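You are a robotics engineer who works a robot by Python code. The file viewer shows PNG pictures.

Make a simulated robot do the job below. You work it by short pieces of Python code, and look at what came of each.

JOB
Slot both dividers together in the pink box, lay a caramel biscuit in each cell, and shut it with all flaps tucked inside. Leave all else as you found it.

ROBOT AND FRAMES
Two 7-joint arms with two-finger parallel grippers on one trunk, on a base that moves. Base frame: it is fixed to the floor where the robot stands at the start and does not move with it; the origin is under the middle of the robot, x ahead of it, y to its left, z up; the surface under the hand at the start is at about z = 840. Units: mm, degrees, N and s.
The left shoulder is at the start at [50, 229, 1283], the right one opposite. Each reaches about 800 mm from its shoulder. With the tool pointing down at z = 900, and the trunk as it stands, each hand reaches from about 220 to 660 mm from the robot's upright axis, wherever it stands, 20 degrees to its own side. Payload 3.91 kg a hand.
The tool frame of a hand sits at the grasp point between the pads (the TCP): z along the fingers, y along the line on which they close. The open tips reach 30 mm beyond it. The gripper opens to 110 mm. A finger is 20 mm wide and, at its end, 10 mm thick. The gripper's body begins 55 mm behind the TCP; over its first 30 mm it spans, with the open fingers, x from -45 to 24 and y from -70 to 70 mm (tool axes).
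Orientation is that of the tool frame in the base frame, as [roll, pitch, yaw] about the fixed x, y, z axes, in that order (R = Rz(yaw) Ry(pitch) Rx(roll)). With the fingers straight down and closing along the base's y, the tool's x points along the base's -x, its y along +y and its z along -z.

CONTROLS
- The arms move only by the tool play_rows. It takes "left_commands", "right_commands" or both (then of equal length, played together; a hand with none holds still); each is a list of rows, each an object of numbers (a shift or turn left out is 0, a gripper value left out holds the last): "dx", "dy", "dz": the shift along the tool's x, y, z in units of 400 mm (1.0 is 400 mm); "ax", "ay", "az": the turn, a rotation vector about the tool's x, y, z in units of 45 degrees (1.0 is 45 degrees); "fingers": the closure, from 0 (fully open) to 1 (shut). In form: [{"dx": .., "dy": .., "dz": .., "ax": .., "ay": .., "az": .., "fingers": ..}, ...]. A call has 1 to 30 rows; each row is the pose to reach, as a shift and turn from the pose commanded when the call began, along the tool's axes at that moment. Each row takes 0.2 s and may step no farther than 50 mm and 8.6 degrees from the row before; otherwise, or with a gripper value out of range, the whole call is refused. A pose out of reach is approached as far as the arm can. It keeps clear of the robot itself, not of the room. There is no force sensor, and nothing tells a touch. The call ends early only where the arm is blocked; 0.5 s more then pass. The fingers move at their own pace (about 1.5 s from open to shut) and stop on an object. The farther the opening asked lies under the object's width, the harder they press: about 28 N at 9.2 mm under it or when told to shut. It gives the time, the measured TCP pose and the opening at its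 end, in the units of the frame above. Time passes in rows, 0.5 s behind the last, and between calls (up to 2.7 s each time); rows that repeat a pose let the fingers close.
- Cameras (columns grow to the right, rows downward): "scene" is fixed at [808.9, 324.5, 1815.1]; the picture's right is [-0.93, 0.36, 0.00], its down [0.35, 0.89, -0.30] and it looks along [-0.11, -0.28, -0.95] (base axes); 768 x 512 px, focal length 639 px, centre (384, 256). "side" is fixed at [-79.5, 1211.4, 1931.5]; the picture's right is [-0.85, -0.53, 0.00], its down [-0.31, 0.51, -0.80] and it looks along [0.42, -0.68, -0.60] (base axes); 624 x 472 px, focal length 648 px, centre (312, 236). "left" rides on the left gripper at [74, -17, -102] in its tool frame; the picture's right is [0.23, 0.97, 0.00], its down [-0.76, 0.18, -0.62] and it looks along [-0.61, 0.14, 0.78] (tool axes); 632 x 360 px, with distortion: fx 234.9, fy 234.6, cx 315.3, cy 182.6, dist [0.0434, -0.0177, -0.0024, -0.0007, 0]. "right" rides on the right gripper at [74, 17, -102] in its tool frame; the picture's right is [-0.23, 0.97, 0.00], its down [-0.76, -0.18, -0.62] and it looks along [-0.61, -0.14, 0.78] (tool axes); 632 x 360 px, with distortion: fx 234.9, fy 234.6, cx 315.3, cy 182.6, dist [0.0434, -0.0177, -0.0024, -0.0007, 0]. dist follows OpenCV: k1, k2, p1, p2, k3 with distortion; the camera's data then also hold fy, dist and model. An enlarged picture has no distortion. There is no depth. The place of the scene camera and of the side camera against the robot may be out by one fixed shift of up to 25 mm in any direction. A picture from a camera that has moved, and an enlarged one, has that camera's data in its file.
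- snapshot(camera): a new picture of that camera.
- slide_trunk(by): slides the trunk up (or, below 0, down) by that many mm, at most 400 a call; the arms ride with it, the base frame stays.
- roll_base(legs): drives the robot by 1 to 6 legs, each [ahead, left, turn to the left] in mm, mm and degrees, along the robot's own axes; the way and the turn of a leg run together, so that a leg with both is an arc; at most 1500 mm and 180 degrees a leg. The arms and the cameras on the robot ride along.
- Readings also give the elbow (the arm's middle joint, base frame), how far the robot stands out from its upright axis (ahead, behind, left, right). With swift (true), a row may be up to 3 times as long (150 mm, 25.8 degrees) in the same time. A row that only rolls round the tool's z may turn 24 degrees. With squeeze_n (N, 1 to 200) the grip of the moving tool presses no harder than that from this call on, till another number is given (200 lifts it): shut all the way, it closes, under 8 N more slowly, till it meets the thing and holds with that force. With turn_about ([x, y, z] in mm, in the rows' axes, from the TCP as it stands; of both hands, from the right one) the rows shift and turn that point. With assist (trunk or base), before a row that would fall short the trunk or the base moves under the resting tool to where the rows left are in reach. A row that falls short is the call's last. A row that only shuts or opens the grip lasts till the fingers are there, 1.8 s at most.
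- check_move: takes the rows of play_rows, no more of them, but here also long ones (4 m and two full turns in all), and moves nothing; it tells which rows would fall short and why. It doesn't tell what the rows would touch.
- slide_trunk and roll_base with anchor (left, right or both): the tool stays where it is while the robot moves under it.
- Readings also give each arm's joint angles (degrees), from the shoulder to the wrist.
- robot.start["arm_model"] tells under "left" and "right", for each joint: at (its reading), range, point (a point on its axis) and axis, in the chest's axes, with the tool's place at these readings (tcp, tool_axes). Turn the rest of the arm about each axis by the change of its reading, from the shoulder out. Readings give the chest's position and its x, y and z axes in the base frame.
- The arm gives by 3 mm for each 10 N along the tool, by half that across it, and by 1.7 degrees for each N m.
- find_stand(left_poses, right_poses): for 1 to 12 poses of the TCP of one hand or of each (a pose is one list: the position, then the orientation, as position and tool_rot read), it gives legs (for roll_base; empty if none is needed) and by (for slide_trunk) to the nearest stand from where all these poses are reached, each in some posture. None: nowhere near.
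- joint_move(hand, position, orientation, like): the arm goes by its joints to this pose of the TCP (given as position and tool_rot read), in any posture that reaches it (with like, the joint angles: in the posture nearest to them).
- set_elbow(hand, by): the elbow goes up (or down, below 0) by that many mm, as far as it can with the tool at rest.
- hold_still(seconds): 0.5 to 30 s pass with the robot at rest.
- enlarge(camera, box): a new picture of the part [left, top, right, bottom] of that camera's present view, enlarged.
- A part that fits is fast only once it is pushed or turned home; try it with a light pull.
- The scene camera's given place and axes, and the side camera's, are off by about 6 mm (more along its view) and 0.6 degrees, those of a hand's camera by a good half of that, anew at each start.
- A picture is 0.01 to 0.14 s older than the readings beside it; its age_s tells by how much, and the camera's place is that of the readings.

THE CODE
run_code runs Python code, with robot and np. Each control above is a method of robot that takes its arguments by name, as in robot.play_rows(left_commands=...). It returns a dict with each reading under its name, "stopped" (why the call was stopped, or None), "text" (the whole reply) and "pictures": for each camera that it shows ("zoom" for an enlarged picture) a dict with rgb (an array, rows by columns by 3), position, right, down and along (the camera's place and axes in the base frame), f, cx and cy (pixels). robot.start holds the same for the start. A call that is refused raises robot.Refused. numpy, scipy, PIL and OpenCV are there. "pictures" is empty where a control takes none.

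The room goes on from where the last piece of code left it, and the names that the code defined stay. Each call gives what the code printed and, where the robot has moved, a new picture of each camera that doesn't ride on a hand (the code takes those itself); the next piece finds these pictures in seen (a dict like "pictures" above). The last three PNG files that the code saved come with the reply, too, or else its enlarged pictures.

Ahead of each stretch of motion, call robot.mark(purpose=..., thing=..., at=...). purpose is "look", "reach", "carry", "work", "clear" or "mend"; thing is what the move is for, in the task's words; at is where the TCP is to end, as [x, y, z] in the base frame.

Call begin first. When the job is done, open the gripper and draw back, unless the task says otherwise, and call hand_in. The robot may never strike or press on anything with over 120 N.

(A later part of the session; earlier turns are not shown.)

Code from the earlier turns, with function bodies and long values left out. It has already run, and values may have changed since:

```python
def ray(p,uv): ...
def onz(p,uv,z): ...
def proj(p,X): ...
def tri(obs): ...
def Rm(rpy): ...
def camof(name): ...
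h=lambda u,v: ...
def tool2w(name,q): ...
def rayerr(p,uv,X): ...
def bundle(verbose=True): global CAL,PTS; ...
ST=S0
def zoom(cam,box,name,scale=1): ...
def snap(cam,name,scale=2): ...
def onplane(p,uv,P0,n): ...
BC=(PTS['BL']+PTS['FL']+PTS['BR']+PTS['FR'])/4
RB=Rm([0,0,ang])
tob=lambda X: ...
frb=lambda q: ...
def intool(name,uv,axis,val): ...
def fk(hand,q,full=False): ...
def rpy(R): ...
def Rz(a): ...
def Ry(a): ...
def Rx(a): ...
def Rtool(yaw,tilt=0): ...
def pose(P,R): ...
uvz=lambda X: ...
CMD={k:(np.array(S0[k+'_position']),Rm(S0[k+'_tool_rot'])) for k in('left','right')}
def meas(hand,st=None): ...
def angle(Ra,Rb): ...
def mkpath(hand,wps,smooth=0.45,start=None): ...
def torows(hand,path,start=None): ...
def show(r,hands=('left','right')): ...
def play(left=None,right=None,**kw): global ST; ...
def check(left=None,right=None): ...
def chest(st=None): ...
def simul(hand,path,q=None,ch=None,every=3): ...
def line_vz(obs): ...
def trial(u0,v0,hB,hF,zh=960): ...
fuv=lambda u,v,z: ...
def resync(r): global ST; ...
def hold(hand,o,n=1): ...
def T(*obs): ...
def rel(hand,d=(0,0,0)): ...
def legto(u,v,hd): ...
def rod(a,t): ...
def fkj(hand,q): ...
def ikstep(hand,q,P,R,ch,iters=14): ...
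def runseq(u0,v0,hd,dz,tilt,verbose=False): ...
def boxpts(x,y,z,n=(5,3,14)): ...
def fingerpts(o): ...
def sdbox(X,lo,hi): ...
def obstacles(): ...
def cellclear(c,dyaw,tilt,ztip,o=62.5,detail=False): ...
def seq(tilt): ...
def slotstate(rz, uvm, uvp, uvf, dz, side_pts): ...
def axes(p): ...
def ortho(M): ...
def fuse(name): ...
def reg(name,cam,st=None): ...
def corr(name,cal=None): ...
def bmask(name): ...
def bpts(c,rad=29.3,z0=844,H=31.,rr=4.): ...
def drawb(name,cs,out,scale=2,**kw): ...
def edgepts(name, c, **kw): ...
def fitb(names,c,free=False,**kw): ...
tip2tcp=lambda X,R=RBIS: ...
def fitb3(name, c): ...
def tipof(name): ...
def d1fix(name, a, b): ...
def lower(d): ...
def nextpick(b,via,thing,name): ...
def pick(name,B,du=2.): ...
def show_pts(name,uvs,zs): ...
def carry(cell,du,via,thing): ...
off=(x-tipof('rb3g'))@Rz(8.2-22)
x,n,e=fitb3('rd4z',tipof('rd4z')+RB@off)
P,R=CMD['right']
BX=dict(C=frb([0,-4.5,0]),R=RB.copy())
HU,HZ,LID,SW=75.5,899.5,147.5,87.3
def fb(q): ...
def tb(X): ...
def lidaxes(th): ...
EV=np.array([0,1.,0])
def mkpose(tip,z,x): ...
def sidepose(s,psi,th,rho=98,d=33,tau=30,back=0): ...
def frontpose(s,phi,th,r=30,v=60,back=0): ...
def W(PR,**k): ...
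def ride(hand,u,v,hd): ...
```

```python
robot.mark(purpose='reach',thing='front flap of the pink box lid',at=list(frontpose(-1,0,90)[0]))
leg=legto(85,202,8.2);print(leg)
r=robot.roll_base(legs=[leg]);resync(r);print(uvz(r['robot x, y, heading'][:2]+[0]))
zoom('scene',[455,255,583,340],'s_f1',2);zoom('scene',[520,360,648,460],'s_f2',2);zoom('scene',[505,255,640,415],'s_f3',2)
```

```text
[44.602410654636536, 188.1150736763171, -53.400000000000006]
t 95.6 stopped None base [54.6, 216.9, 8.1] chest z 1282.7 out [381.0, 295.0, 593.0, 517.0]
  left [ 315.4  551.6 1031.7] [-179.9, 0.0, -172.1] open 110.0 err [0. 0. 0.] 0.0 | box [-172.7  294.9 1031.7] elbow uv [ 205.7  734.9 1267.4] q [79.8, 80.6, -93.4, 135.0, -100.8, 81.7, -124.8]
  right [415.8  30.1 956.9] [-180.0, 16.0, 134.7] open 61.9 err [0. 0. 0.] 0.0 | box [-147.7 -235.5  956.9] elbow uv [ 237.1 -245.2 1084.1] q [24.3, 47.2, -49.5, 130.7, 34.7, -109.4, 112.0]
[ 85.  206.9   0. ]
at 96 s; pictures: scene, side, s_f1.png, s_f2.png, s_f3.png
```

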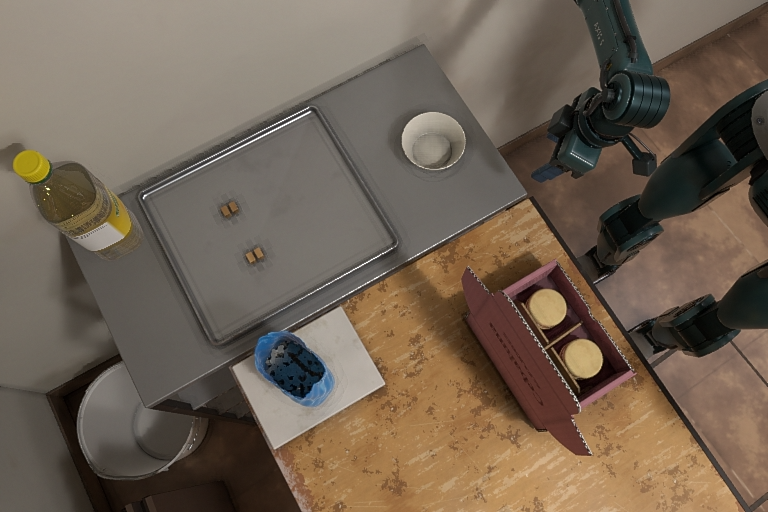

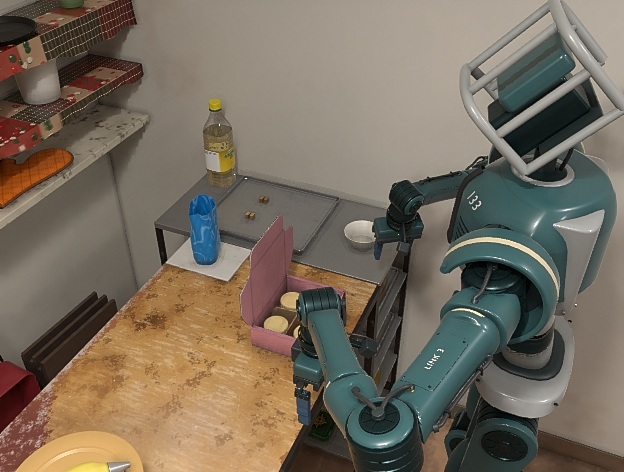

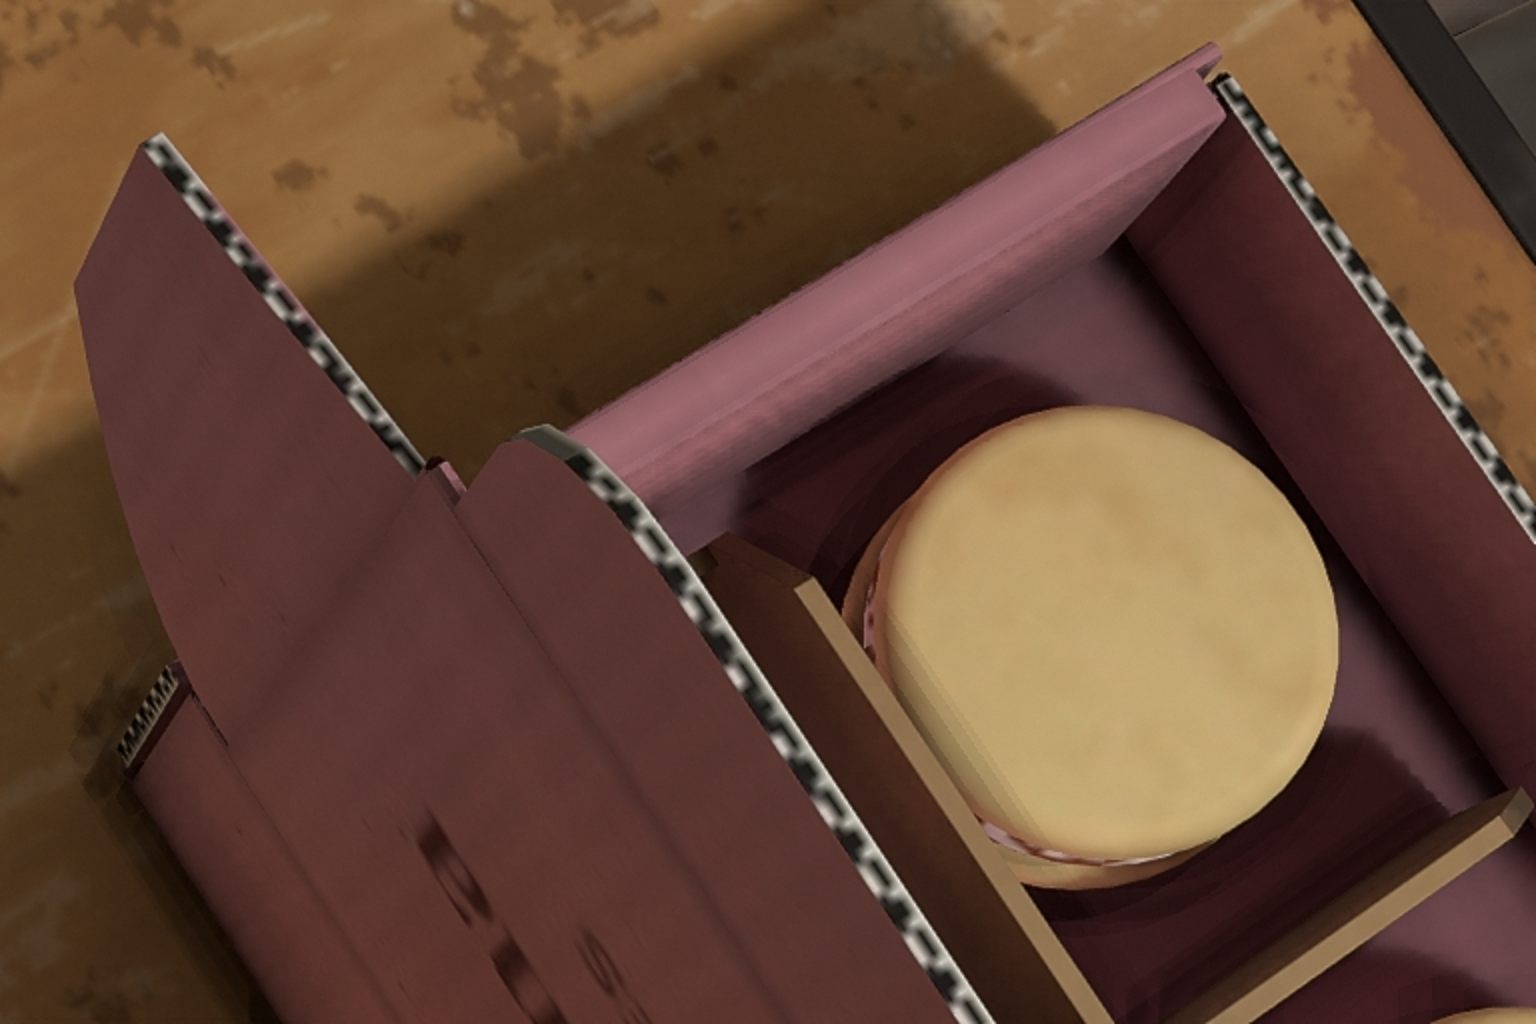

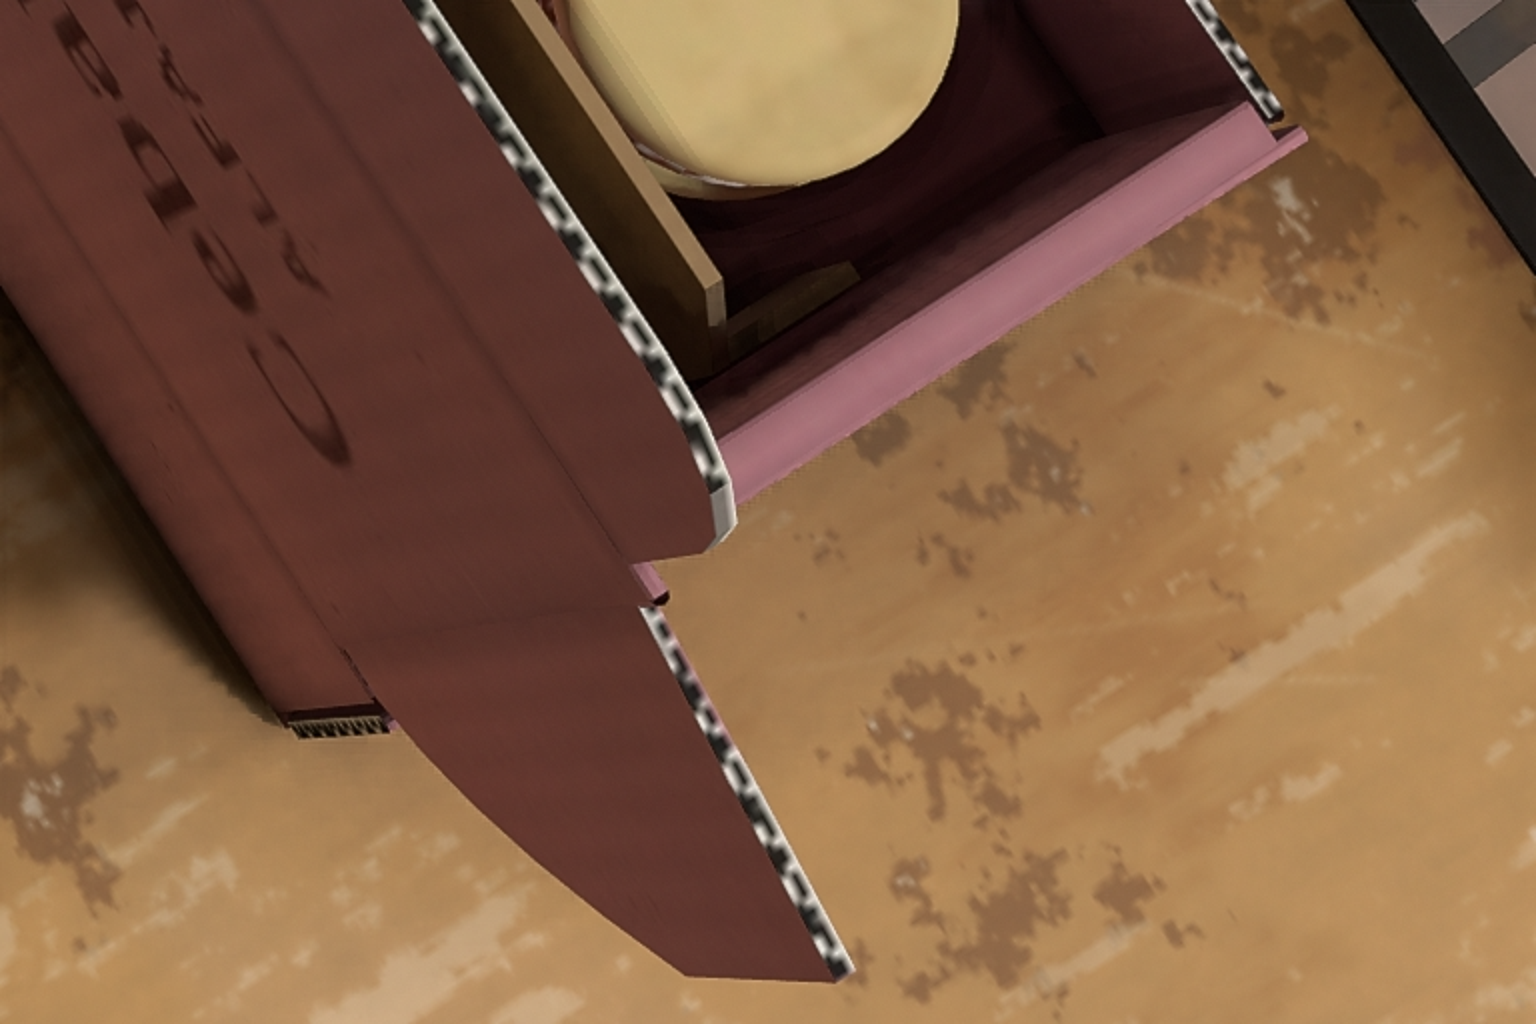

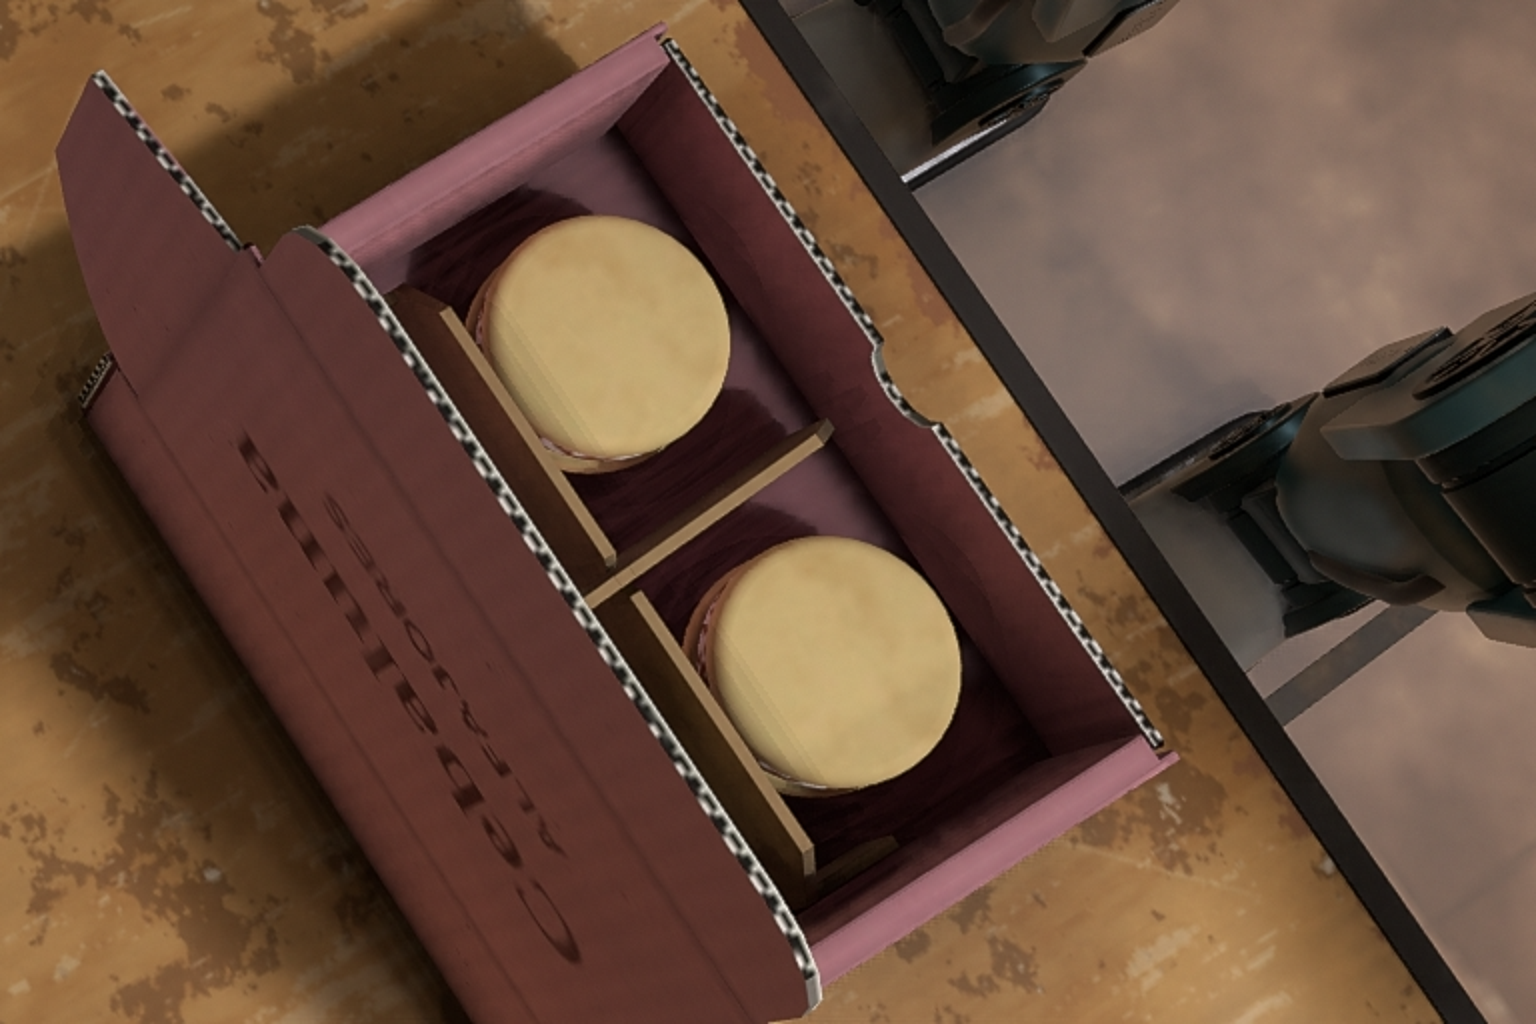

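```python
zoom('side',[232,280,356,372],'d_f1',2);zoom('side',[226,205,330,300],'d_f2',2)
```

```text
at 96 s; pictures: d_f1.png, d_f2.png
```

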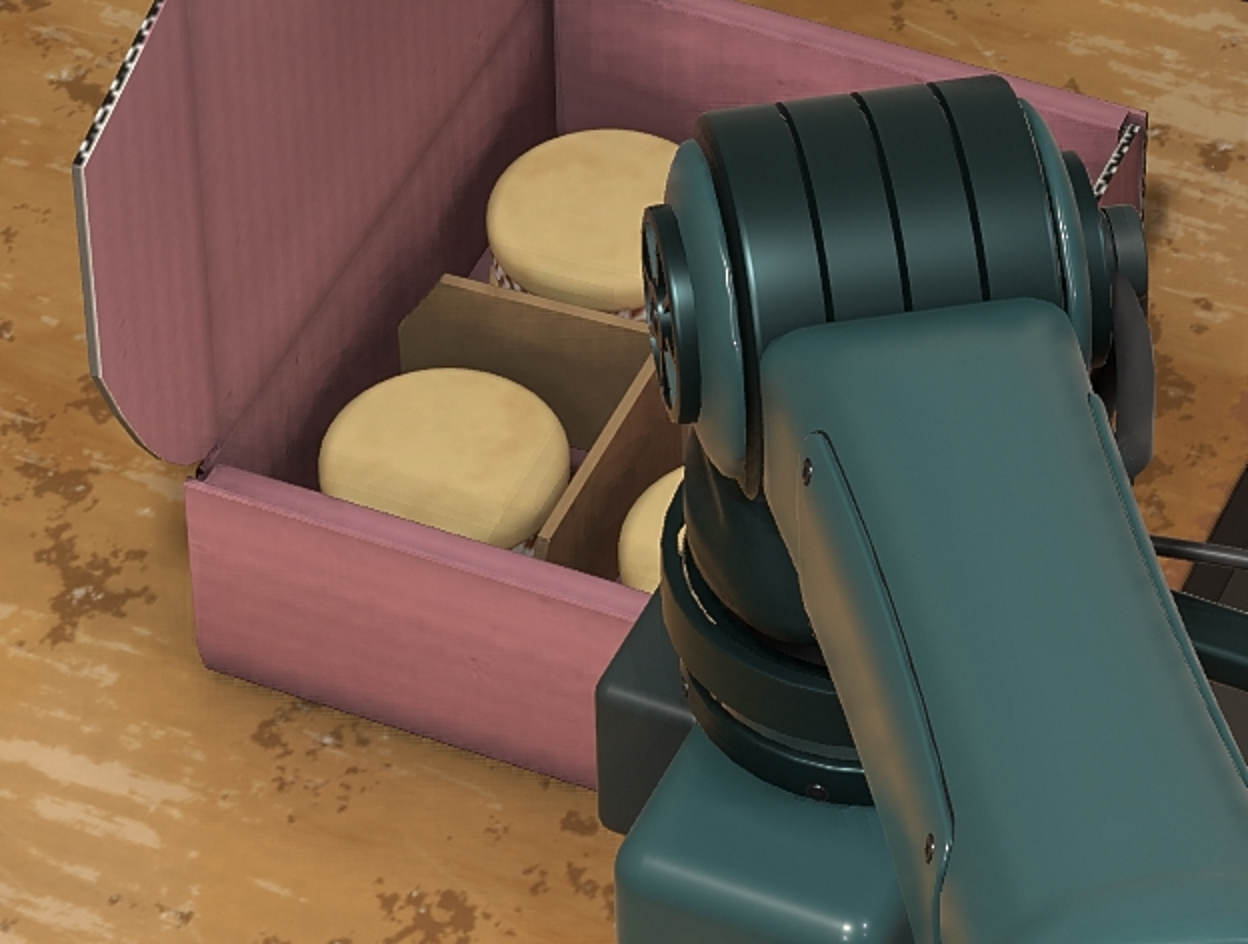

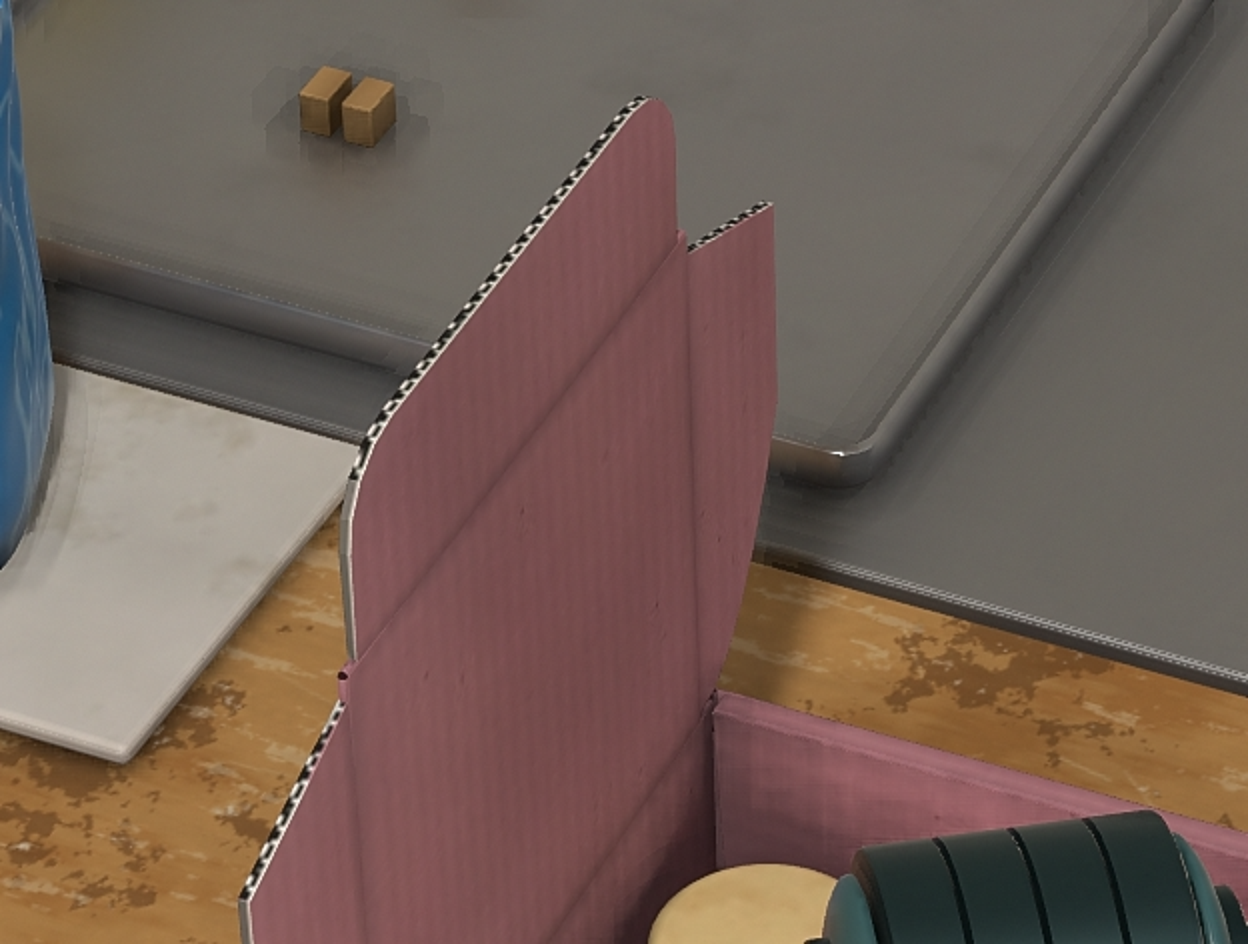

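```python
O=dict(tubeL=[('s_f2',h(661,598)),('d_f2',h(343,676))],tubeR=[('s_f1',h(433,463)),('d_f2',h(681,232))],TL=[('s_f2',h(845,975)),('d_f1',h(80,163))],TR=[('s_f1',h(152,139)),('d_f2',h(771,203))],
FR=[('s_f1',h(1216,44)),('d_f1',h(1147,112))],FL=[('s_f2',h(1305,133)),('d_e4',h(716,796))],BL=[('s_f2',h(392,727)),('d_f1',h(185,482))],cL=[('s_f2',h(720,487)),('d_f2',h(353,478))],
tm=[('s_f1',h(805,584)),('d_e4',h(694,497))],tp=[('s_f2',h(713,283)),('d_f1',h(542,540))],d2f=[('s_f1',h(1505,828)),('d_e4',h(761,637))])
X={k:T(*o) for k,o in O.items()}
vv=(X['TL'][0]-X['TR'][0])+(X['FL'][0]-X['FR'][0]);yaw=np.degrees(np.arctan2(-vv[0],vv[1]));print('yaw',yaw)
BX['R']=Rz(yaw);c=((X['TL'][0]+X['TR'][0])/2-76.0*BX['R'][:,0]+(X['FL'][0]+X['FR'][0])/2+77*BX['R'][:,0])/2;c[2]=0;BX['C']=c;print(tob(c))
for k,(x,e) in X.items():print(k,tb(x),e)
n=BX['R'][:,0]
print('outer face',[tb(onplane(corr('s_f1'),h(*uv),fb([77.5,0,0]),n)) for uv in[(458,508),(690,870),(228,742),(330,895),(515,437),(568,458),(640,538)]])
print('outer face',[tb(onplane(corr('s_f2'),h(*uv),fb([77.5,0,0]),n)) for uv in[(632,566),(400,235),(343,650),(150,350),(704,552),(713,490),(670,400)]])
print('inner face',[tb(onplane(corr('d_f2'),h(*uv),fb([74.5,0,0]),n)) for uv in[(520,447),(687,300),(696,600),(354,800),(620,835),(500,275)]])
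for c0 in([-35,-45],[-35,47]):
    x,nn,e=fitb(['s_f3'],fb([*c0,0]),z0=842.8);print('biscuit',tb([*x,0]),nn,e)
```

```text
yaw 8.85447863692981
[-0.3 -4.4  0. ]
tubeL [  76.1   87.4 1047.8] [0.1, 0.1]
tubeR [  76.7  -86.5 1047.8] [0.1, 0.1]
TL [  76.   135.3 1024.4] [0.2, 0.2]
TR [  76.2 -134.7 1024. ] [0.4, 0.4]
FR [-77.2 -98.9 900. ] [0.1, 0.1]
FL [-77.   98.3 900.6] [0.2, 0.2]
BL [ 77.2  99.3 899.4] [0.4, 0.4]
cL [  76.4   76.3 1093.2] [0.0, 0.0]
tm [  2.4 -68.7 888.7] [0.2, 0.2]
tp [  1.7  74.3 887.4] [0.4, 0.4]
d2f [-55.1  -0.3 888.4] [0.6, 0.6]
outer face [array([  77.5,  -81.1, 1049.5]), array([  77.5,  -38. , 1047.6]), array([ 77.5, -87.2, 902.5]), array([ 77.5, -65.1, 904.2]), array([  77.5,  -80.7, 1081.7]), array([  77.5,  -75. , 1093.2]), array([  77.5,  -64.4, 1098.7])]
outer face [array([  77.5,   82.8, 1049.5]), array([  77.5,   39. , 1044.1]), array([ 77.5,  87.2, 902.1]), array([ 77.5,  41. , 901.9]), array([  77.5,   82.6, 1077.7]), array([  77.5,   76.1, 1094.1]), array([  77.5,   65.5, 1099.4])]
inner face [array([  74.5,    4. , 1050.1]), array([  74.5,  -83.8, 1030.5]), array([ 74.5, -83.7, 939.9]), array([  74.5,   89.2, 1014.9]), array([ 74.5, -37.6, 901.8]), array([  74.5,    9.2, 1101.1])]
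biscuit [-33.5 -46.1   0. ] [68] 1.63
biscuit [-34.7  43.7   0. ] [63] 1.27
at 96 s; pictures: none, as the robot has not moved
```

```python
HU,HZ,LID,SW=76.1,901.3,147.,87.3
robot.mark(purpose='reach',thing='front flap of the pink box lid',at=list(frontpose(-1,0,90,v=58)[0]))
Pa,Ra=frontpose(-1,0,90,v=58,back=75)
pr=mkpath('right',[dict(P=Pa+BX['R']@[-25,0,0],R=Ra,o=34,w=7.9),W(frontpose(-1,0,90,v=58,back=36),v=25,o=30)],smooth=0.7)
simul('right',pr,every=4);check(right=pr)
play(right=pr)
snap('right','rf1');zoom('side',[226,190,340,300],'d_g2',2);zoom('scene',[440,220,590,340],'s_g2',1)
```

```text
0 tcp uv [419.5 -28.3 959.1] q [  24.   48.  -48.  130.   37. -108.  112.] err 0.0 elbow uv [ 237. -244. 1087.]
4 tcp uv [472.2 -10.2 991.1] q [ 25.  45. -30. 116.  66. -99. 106.] err 0.0 elbow uv [ 247. -239. 1087.]
8 tcp uv [ 529.3    9.4 1025.7] q [ 28.  37. -19.  96.  88. -95. 101.] err 0.0 elbow uv [ 271. -208. 1071.]
12 tcp uv [ 586.4   28.9 1060.3] q [ 33.  26. -12.  74. 105. -94.  98.] err 0.0 elbow uv [ 302. -160. 1058.]
16 tcp uv [ 637.4   73.1 1078.3] q [ 39.  16. -10.  59. 109. -91.  96.] err 0.0 elbow uv [ 339. -110. 1064.]
17 tcp uv [ 640.7   78.4 1078.3] q [ 40.  16. -11.  58. 109. -90.  96.] err 0.1 elbow uv [ 342. -106. 1066.]
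every row is in reach
t 99.8 stopped None base [54.6, 217.1, 8.1] chest z 1282.7 out [613.0, 295.0, 594.0, 364.0]
  right [ 623.5  169.7 1077.9] [-118.4, -89.9, 37.4] open 31.3 err [ 0.5  0.6 -0.4] 0.18 | box [  77.8 -127.  1077.9] elbow uv [ 343.5 -103.9 1065.3] q [40.2, 15.1, -10.1, 57.3, 108.1, -91.0, 96.2]
at 100 s; pictures: scene, side, rf1.png, d_g2.png, s_g2.png
```

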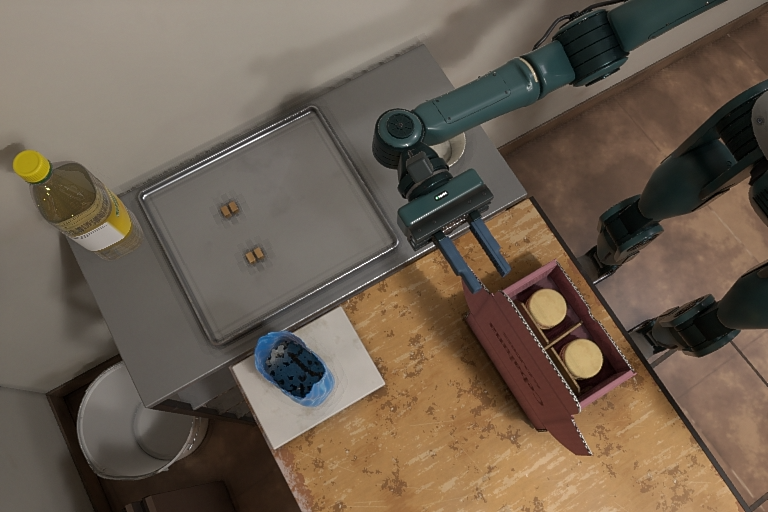

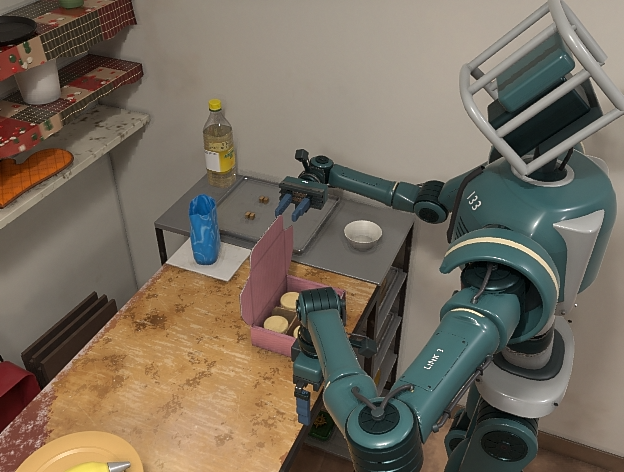

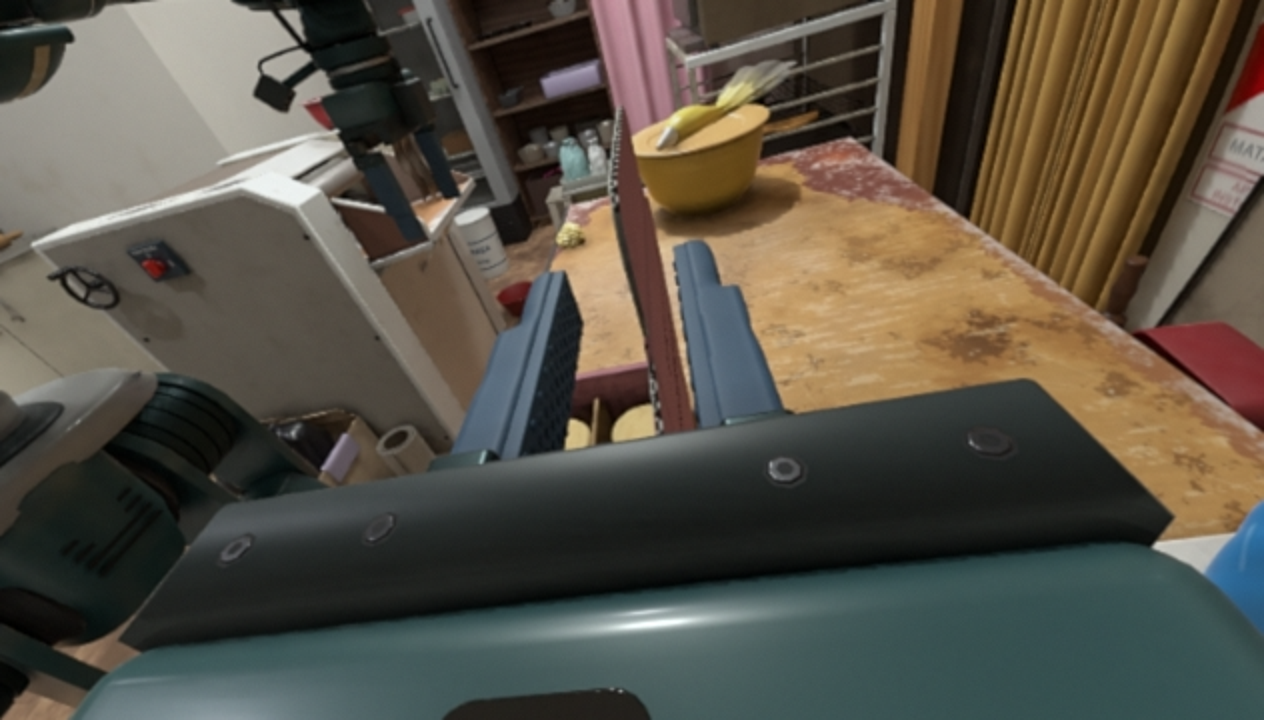

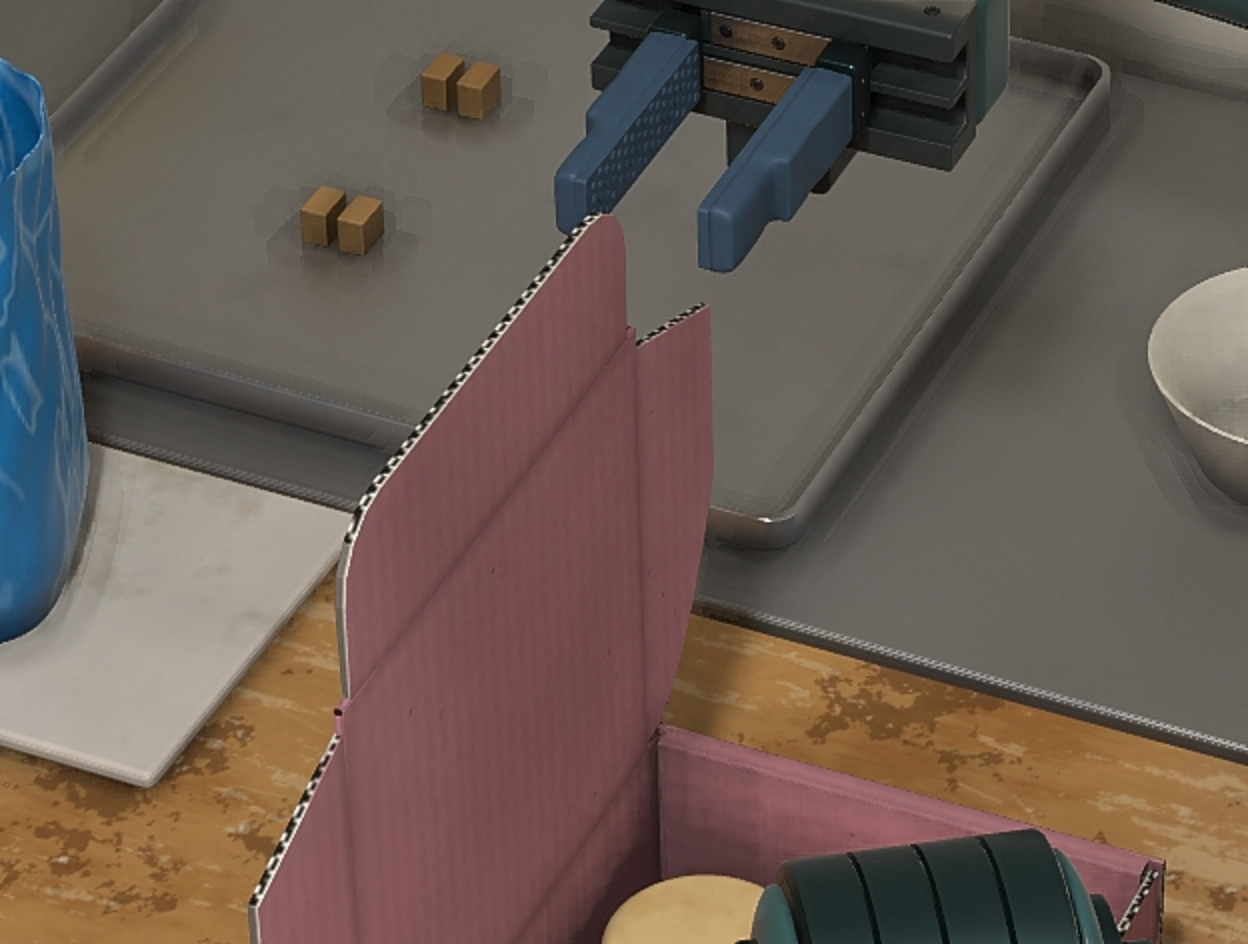

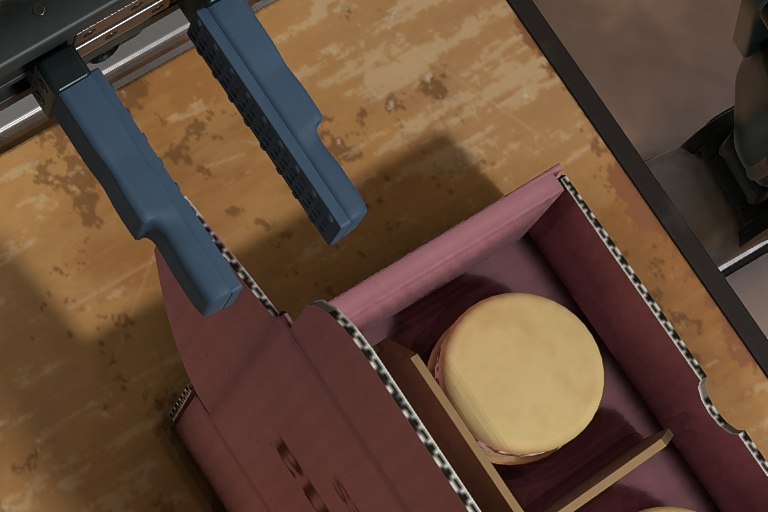

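```python
for nm,o in dict(outer=[('s_g2',(241,288)),('d_g2',h(588,181))],inner=[('s_g2',(340,231)),('d_g2',h(699,208))],innerlow=[('s_g2',(331,245)),('d_g2',h(699,266))]).items():
    x,e=T(*o);print(nm,tb(x),e)
print('tip by readings',tb(tipof('rf1')),'cmd',tb(CMD['right'][0]+30*CMD['right'][1][:,2]))
zoom('right',[270,40,370,225],'rf1z',2)
```

```text
outer [  92.5  -94.2 1086.8] [0.7, 0.7]
inner [  59.9  -93.9 1087. ] [0.8, 0.8]
innerlow [  59.4  -93.7 1068.7] [0.1, 0.1]
tip by readings [  76.2  -92.6 1078.8] cmd [  76.1  -94.  1078.3]
at 100 s; pictures: rf1z.png
```

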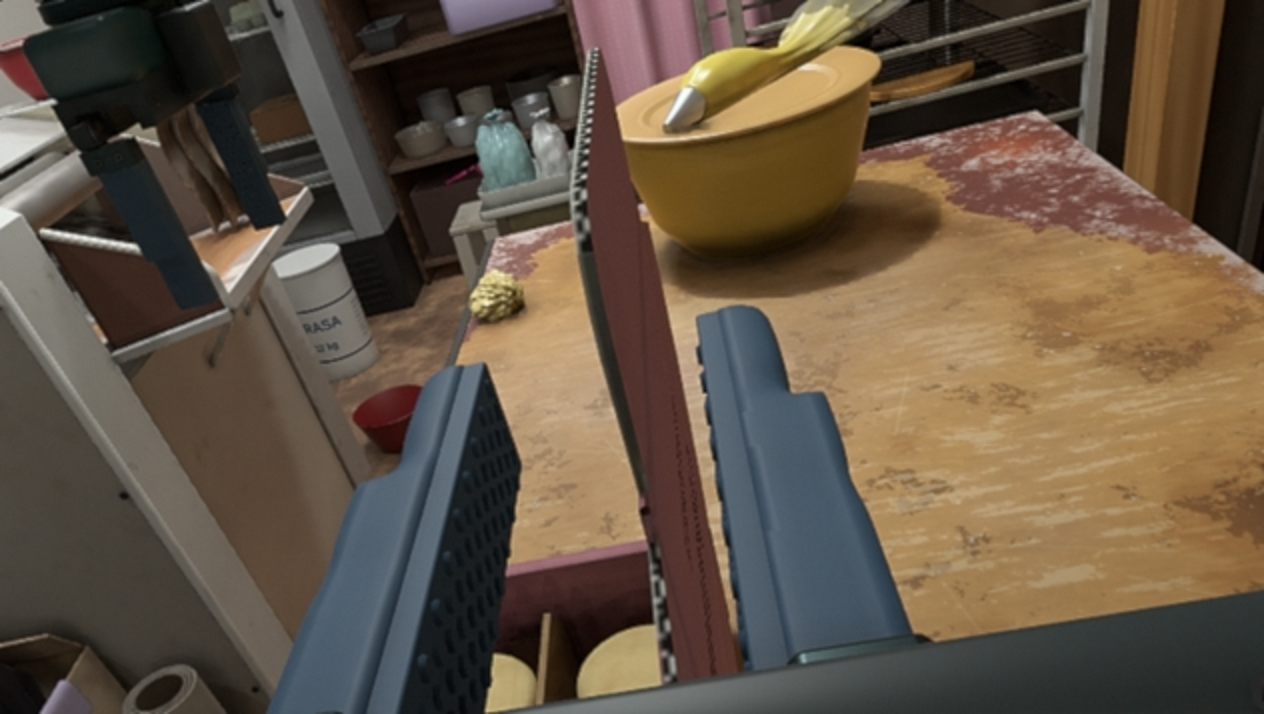

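```python
pr=mkpath('right',[W(frontpose(-1,0,90,v=58),v=18,o=12)]);pr+=[(pr[-1][0],pr[-1][1],0.)]
play(right=pr,squeeze_n=12)
robot.mark(purpose='work',thing='fold the front flap of the lid',at=list(frontpose(-1,105,90,v=58)[0]))
play(right=mkpath('right',[W(frontpose(-1,a,90,v=58),w=7) for a in np.arange(5,56,5)]))
snap('right','rf2');zoom('side',[226,190,340,300],'d_g3',2);zoom('scene',[440,220,660,470],'s_g3',2)
```

```text
t 101.6 stopped None base [54.6, 217.1, 8.1] chest z 1282.7 out [614.0, 295.0, 594.0, 346.0]
  right [ 619.4  203.8 1079.6] [-119.1, -89.8, 38.0] open 2.3 err [ 2.  -0.9  1.3] 0.21 | box [  78.6  -92.7 1079.6] elbow uv [ 344.4  -85.7 1060. ] q [39.7, 12.0, -11.6, 59.0, 106.3, -87.6, 97.2]
t 104.0 stopped None base [54.6, 217.1, 8.1] chest z 1282.8 out [584.0, 295.0, 594.0, 339.0]
  right [ 593.   200.1 1066.3] [90.1, -35.1, -171.1] open 2.1 err [-0.2 -0.8  0.8] 0.17 | box [  51.9  -92.6 1066.3] elbow uv [ 318.2  -81.8 1039.1] q [33.4, 10.9, -7.5, 66.5, 103.1, -88.7, 44.2]
at 104 s; pictures: scene, side, rf2.png, d_g3.png, s_g3.png
```

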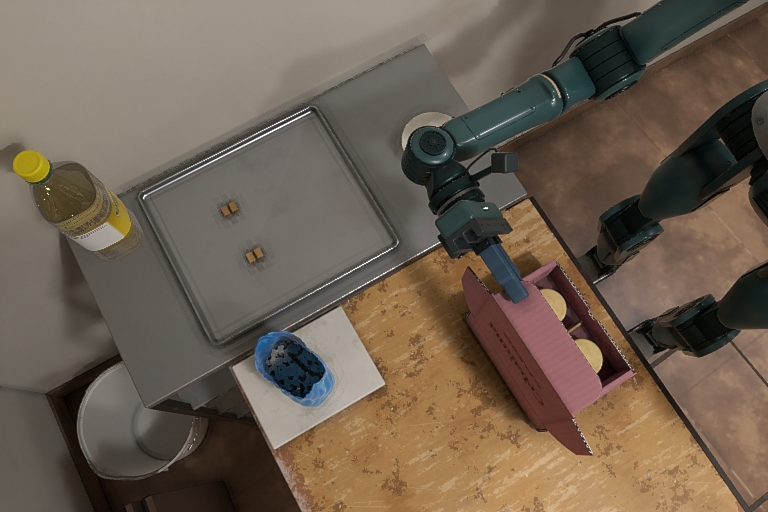

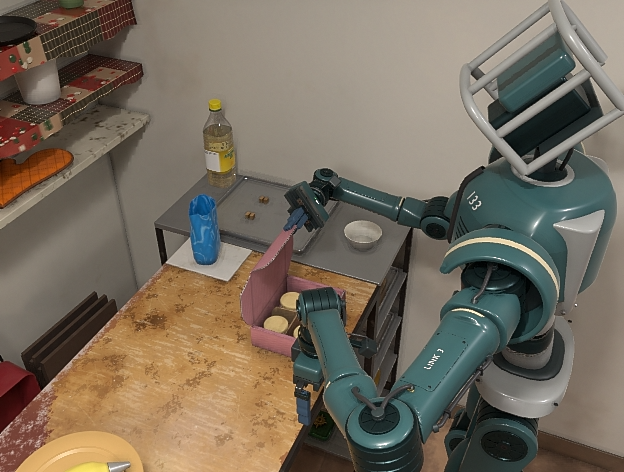

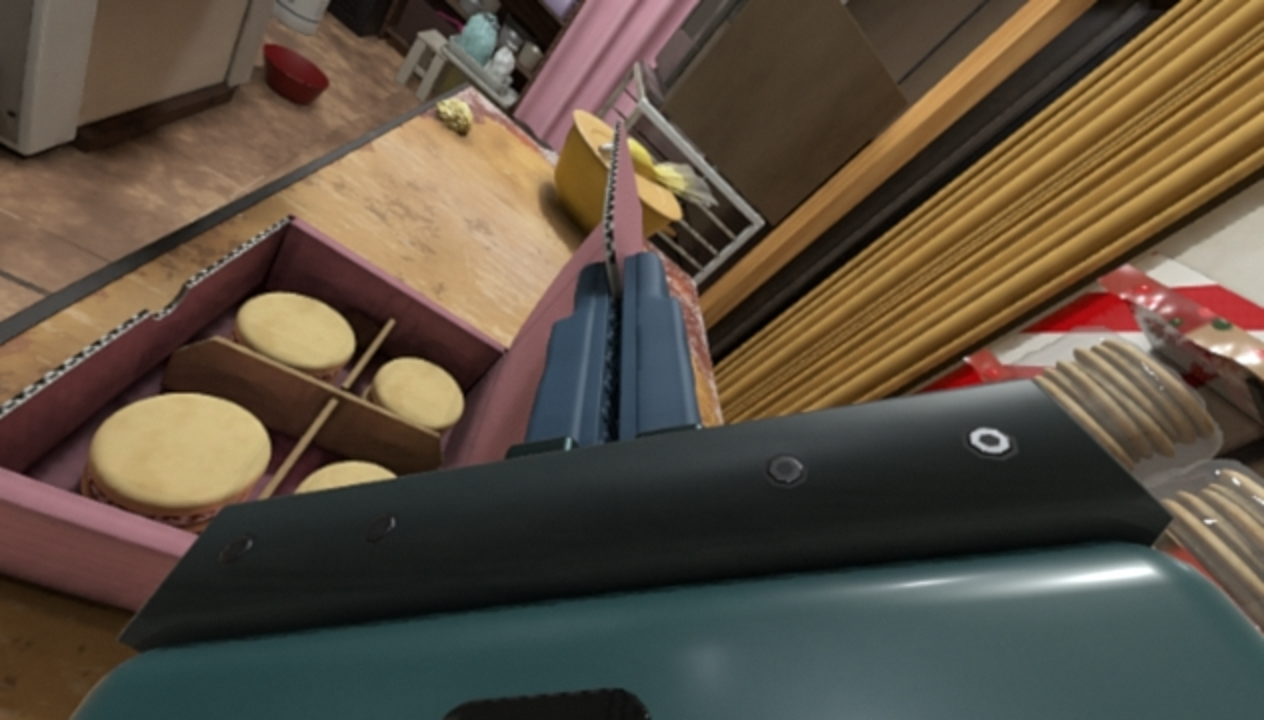

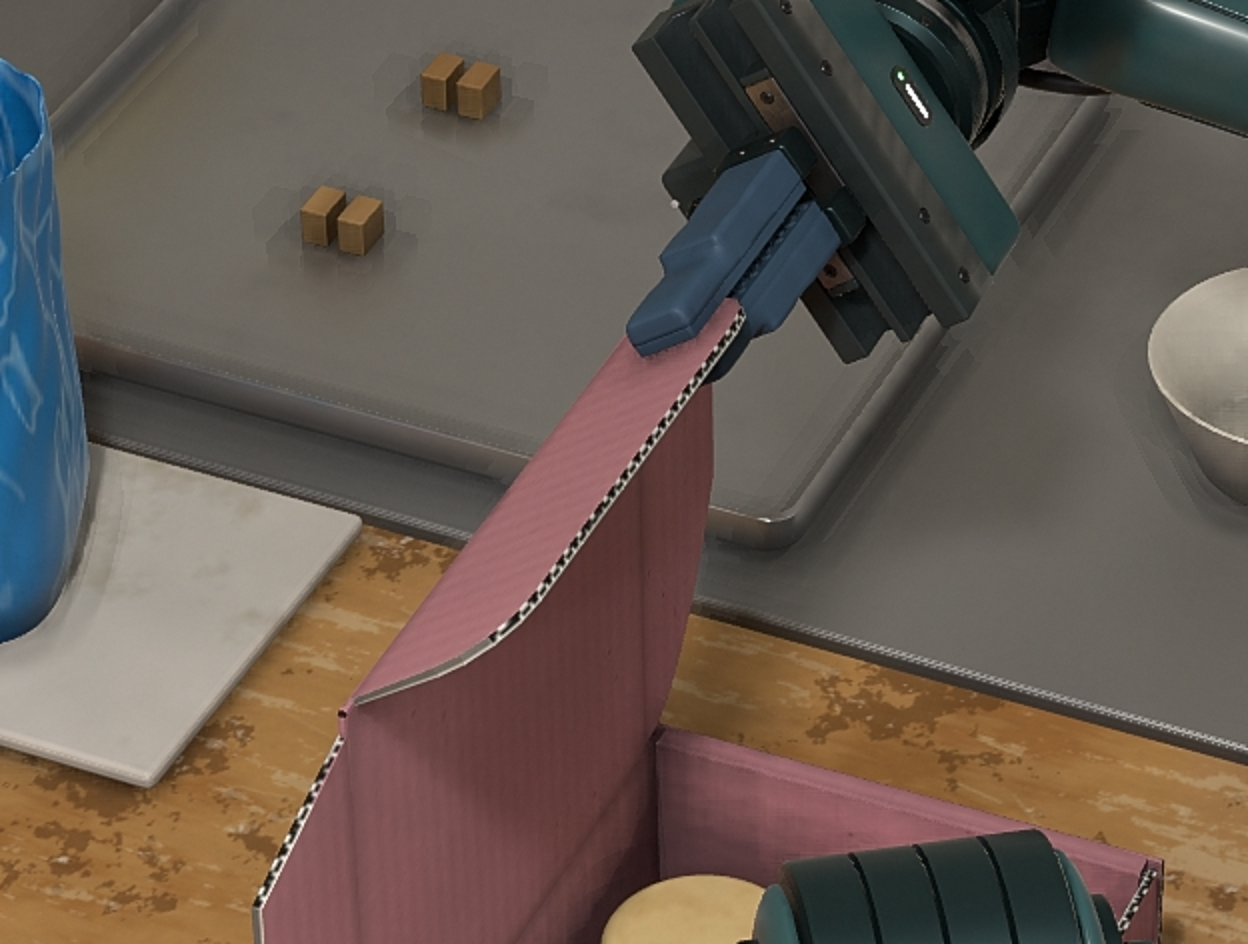

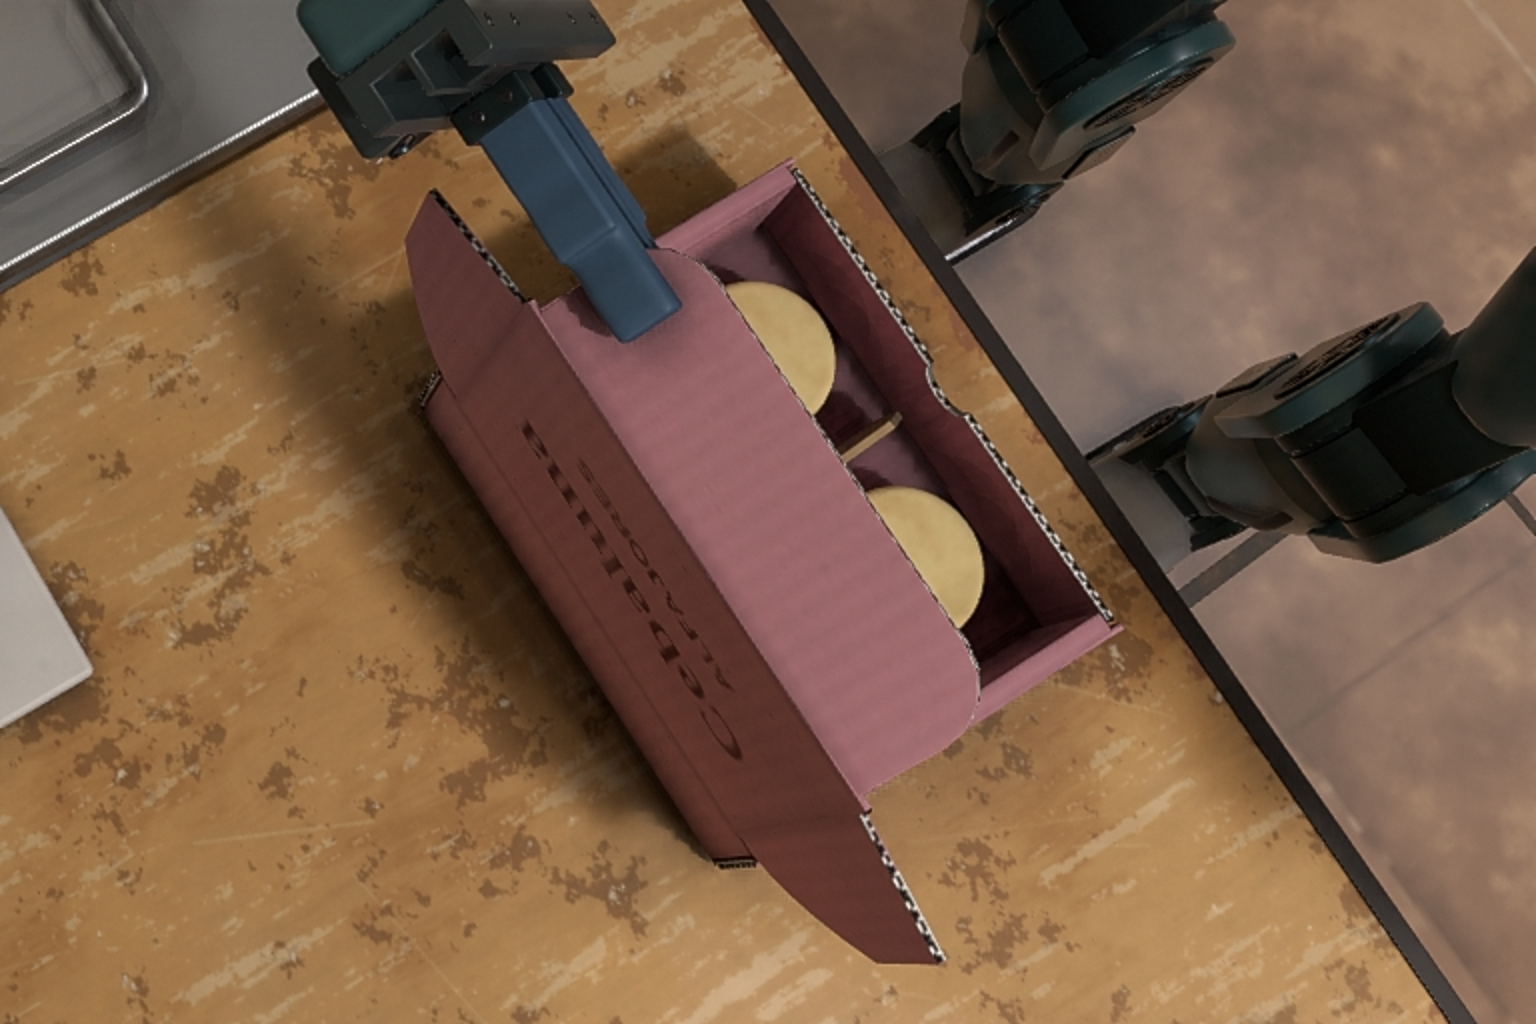

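```python
play(right=mkpath('right',[W(frontpose(-1,a,90,v=58),w=7) for a in np.arange(60,106,5)]))
zoom('side',[226,190,340,300],'d_g4',2)
play(right=hold('right',40))
snap('right','rf3');zoom('side',[226,190,340,300],'d_g5',2)
```

```text
t 106.1 stopped None base [54.6, 217.1, 8.1] chest z 1283.0 out [575.0, 295.0, 594.0, 327.0]
  right [ 588.4  200.1 1041. ] [89.8, 15.1, -171.0] open 2.2 err [-0.4 -0.1  0.5] 0.29 | box [  47.3  -91.9 1041. ] elbow uv [ 313.8  -76.9 1034.7] q [31.9, 9.0, -4.9, 63.6, 100.5, -90.7, -9.9]
t 107.1 stopped None base [54.6, 217.1, 8.1] chest z 1283.0 out [575.0, 295.0, 594.0, 327.0]
  right [ 589.4  199.9 1040.1] [90.2, 14.9, -170.9] open 40.6 err [ 0.6 -0.3 -0.4] 0.29 | box [  48.3  -92.3 1040.1] elbow uv [ 314.8  -74.8 1029.3] q [31.9, 9.1, -5.0, 63.7, 100.2, -90.7, -9.7]
at 107 s; pictures: scene, side, d_g4.png, rf3.png, d_g5.png
```

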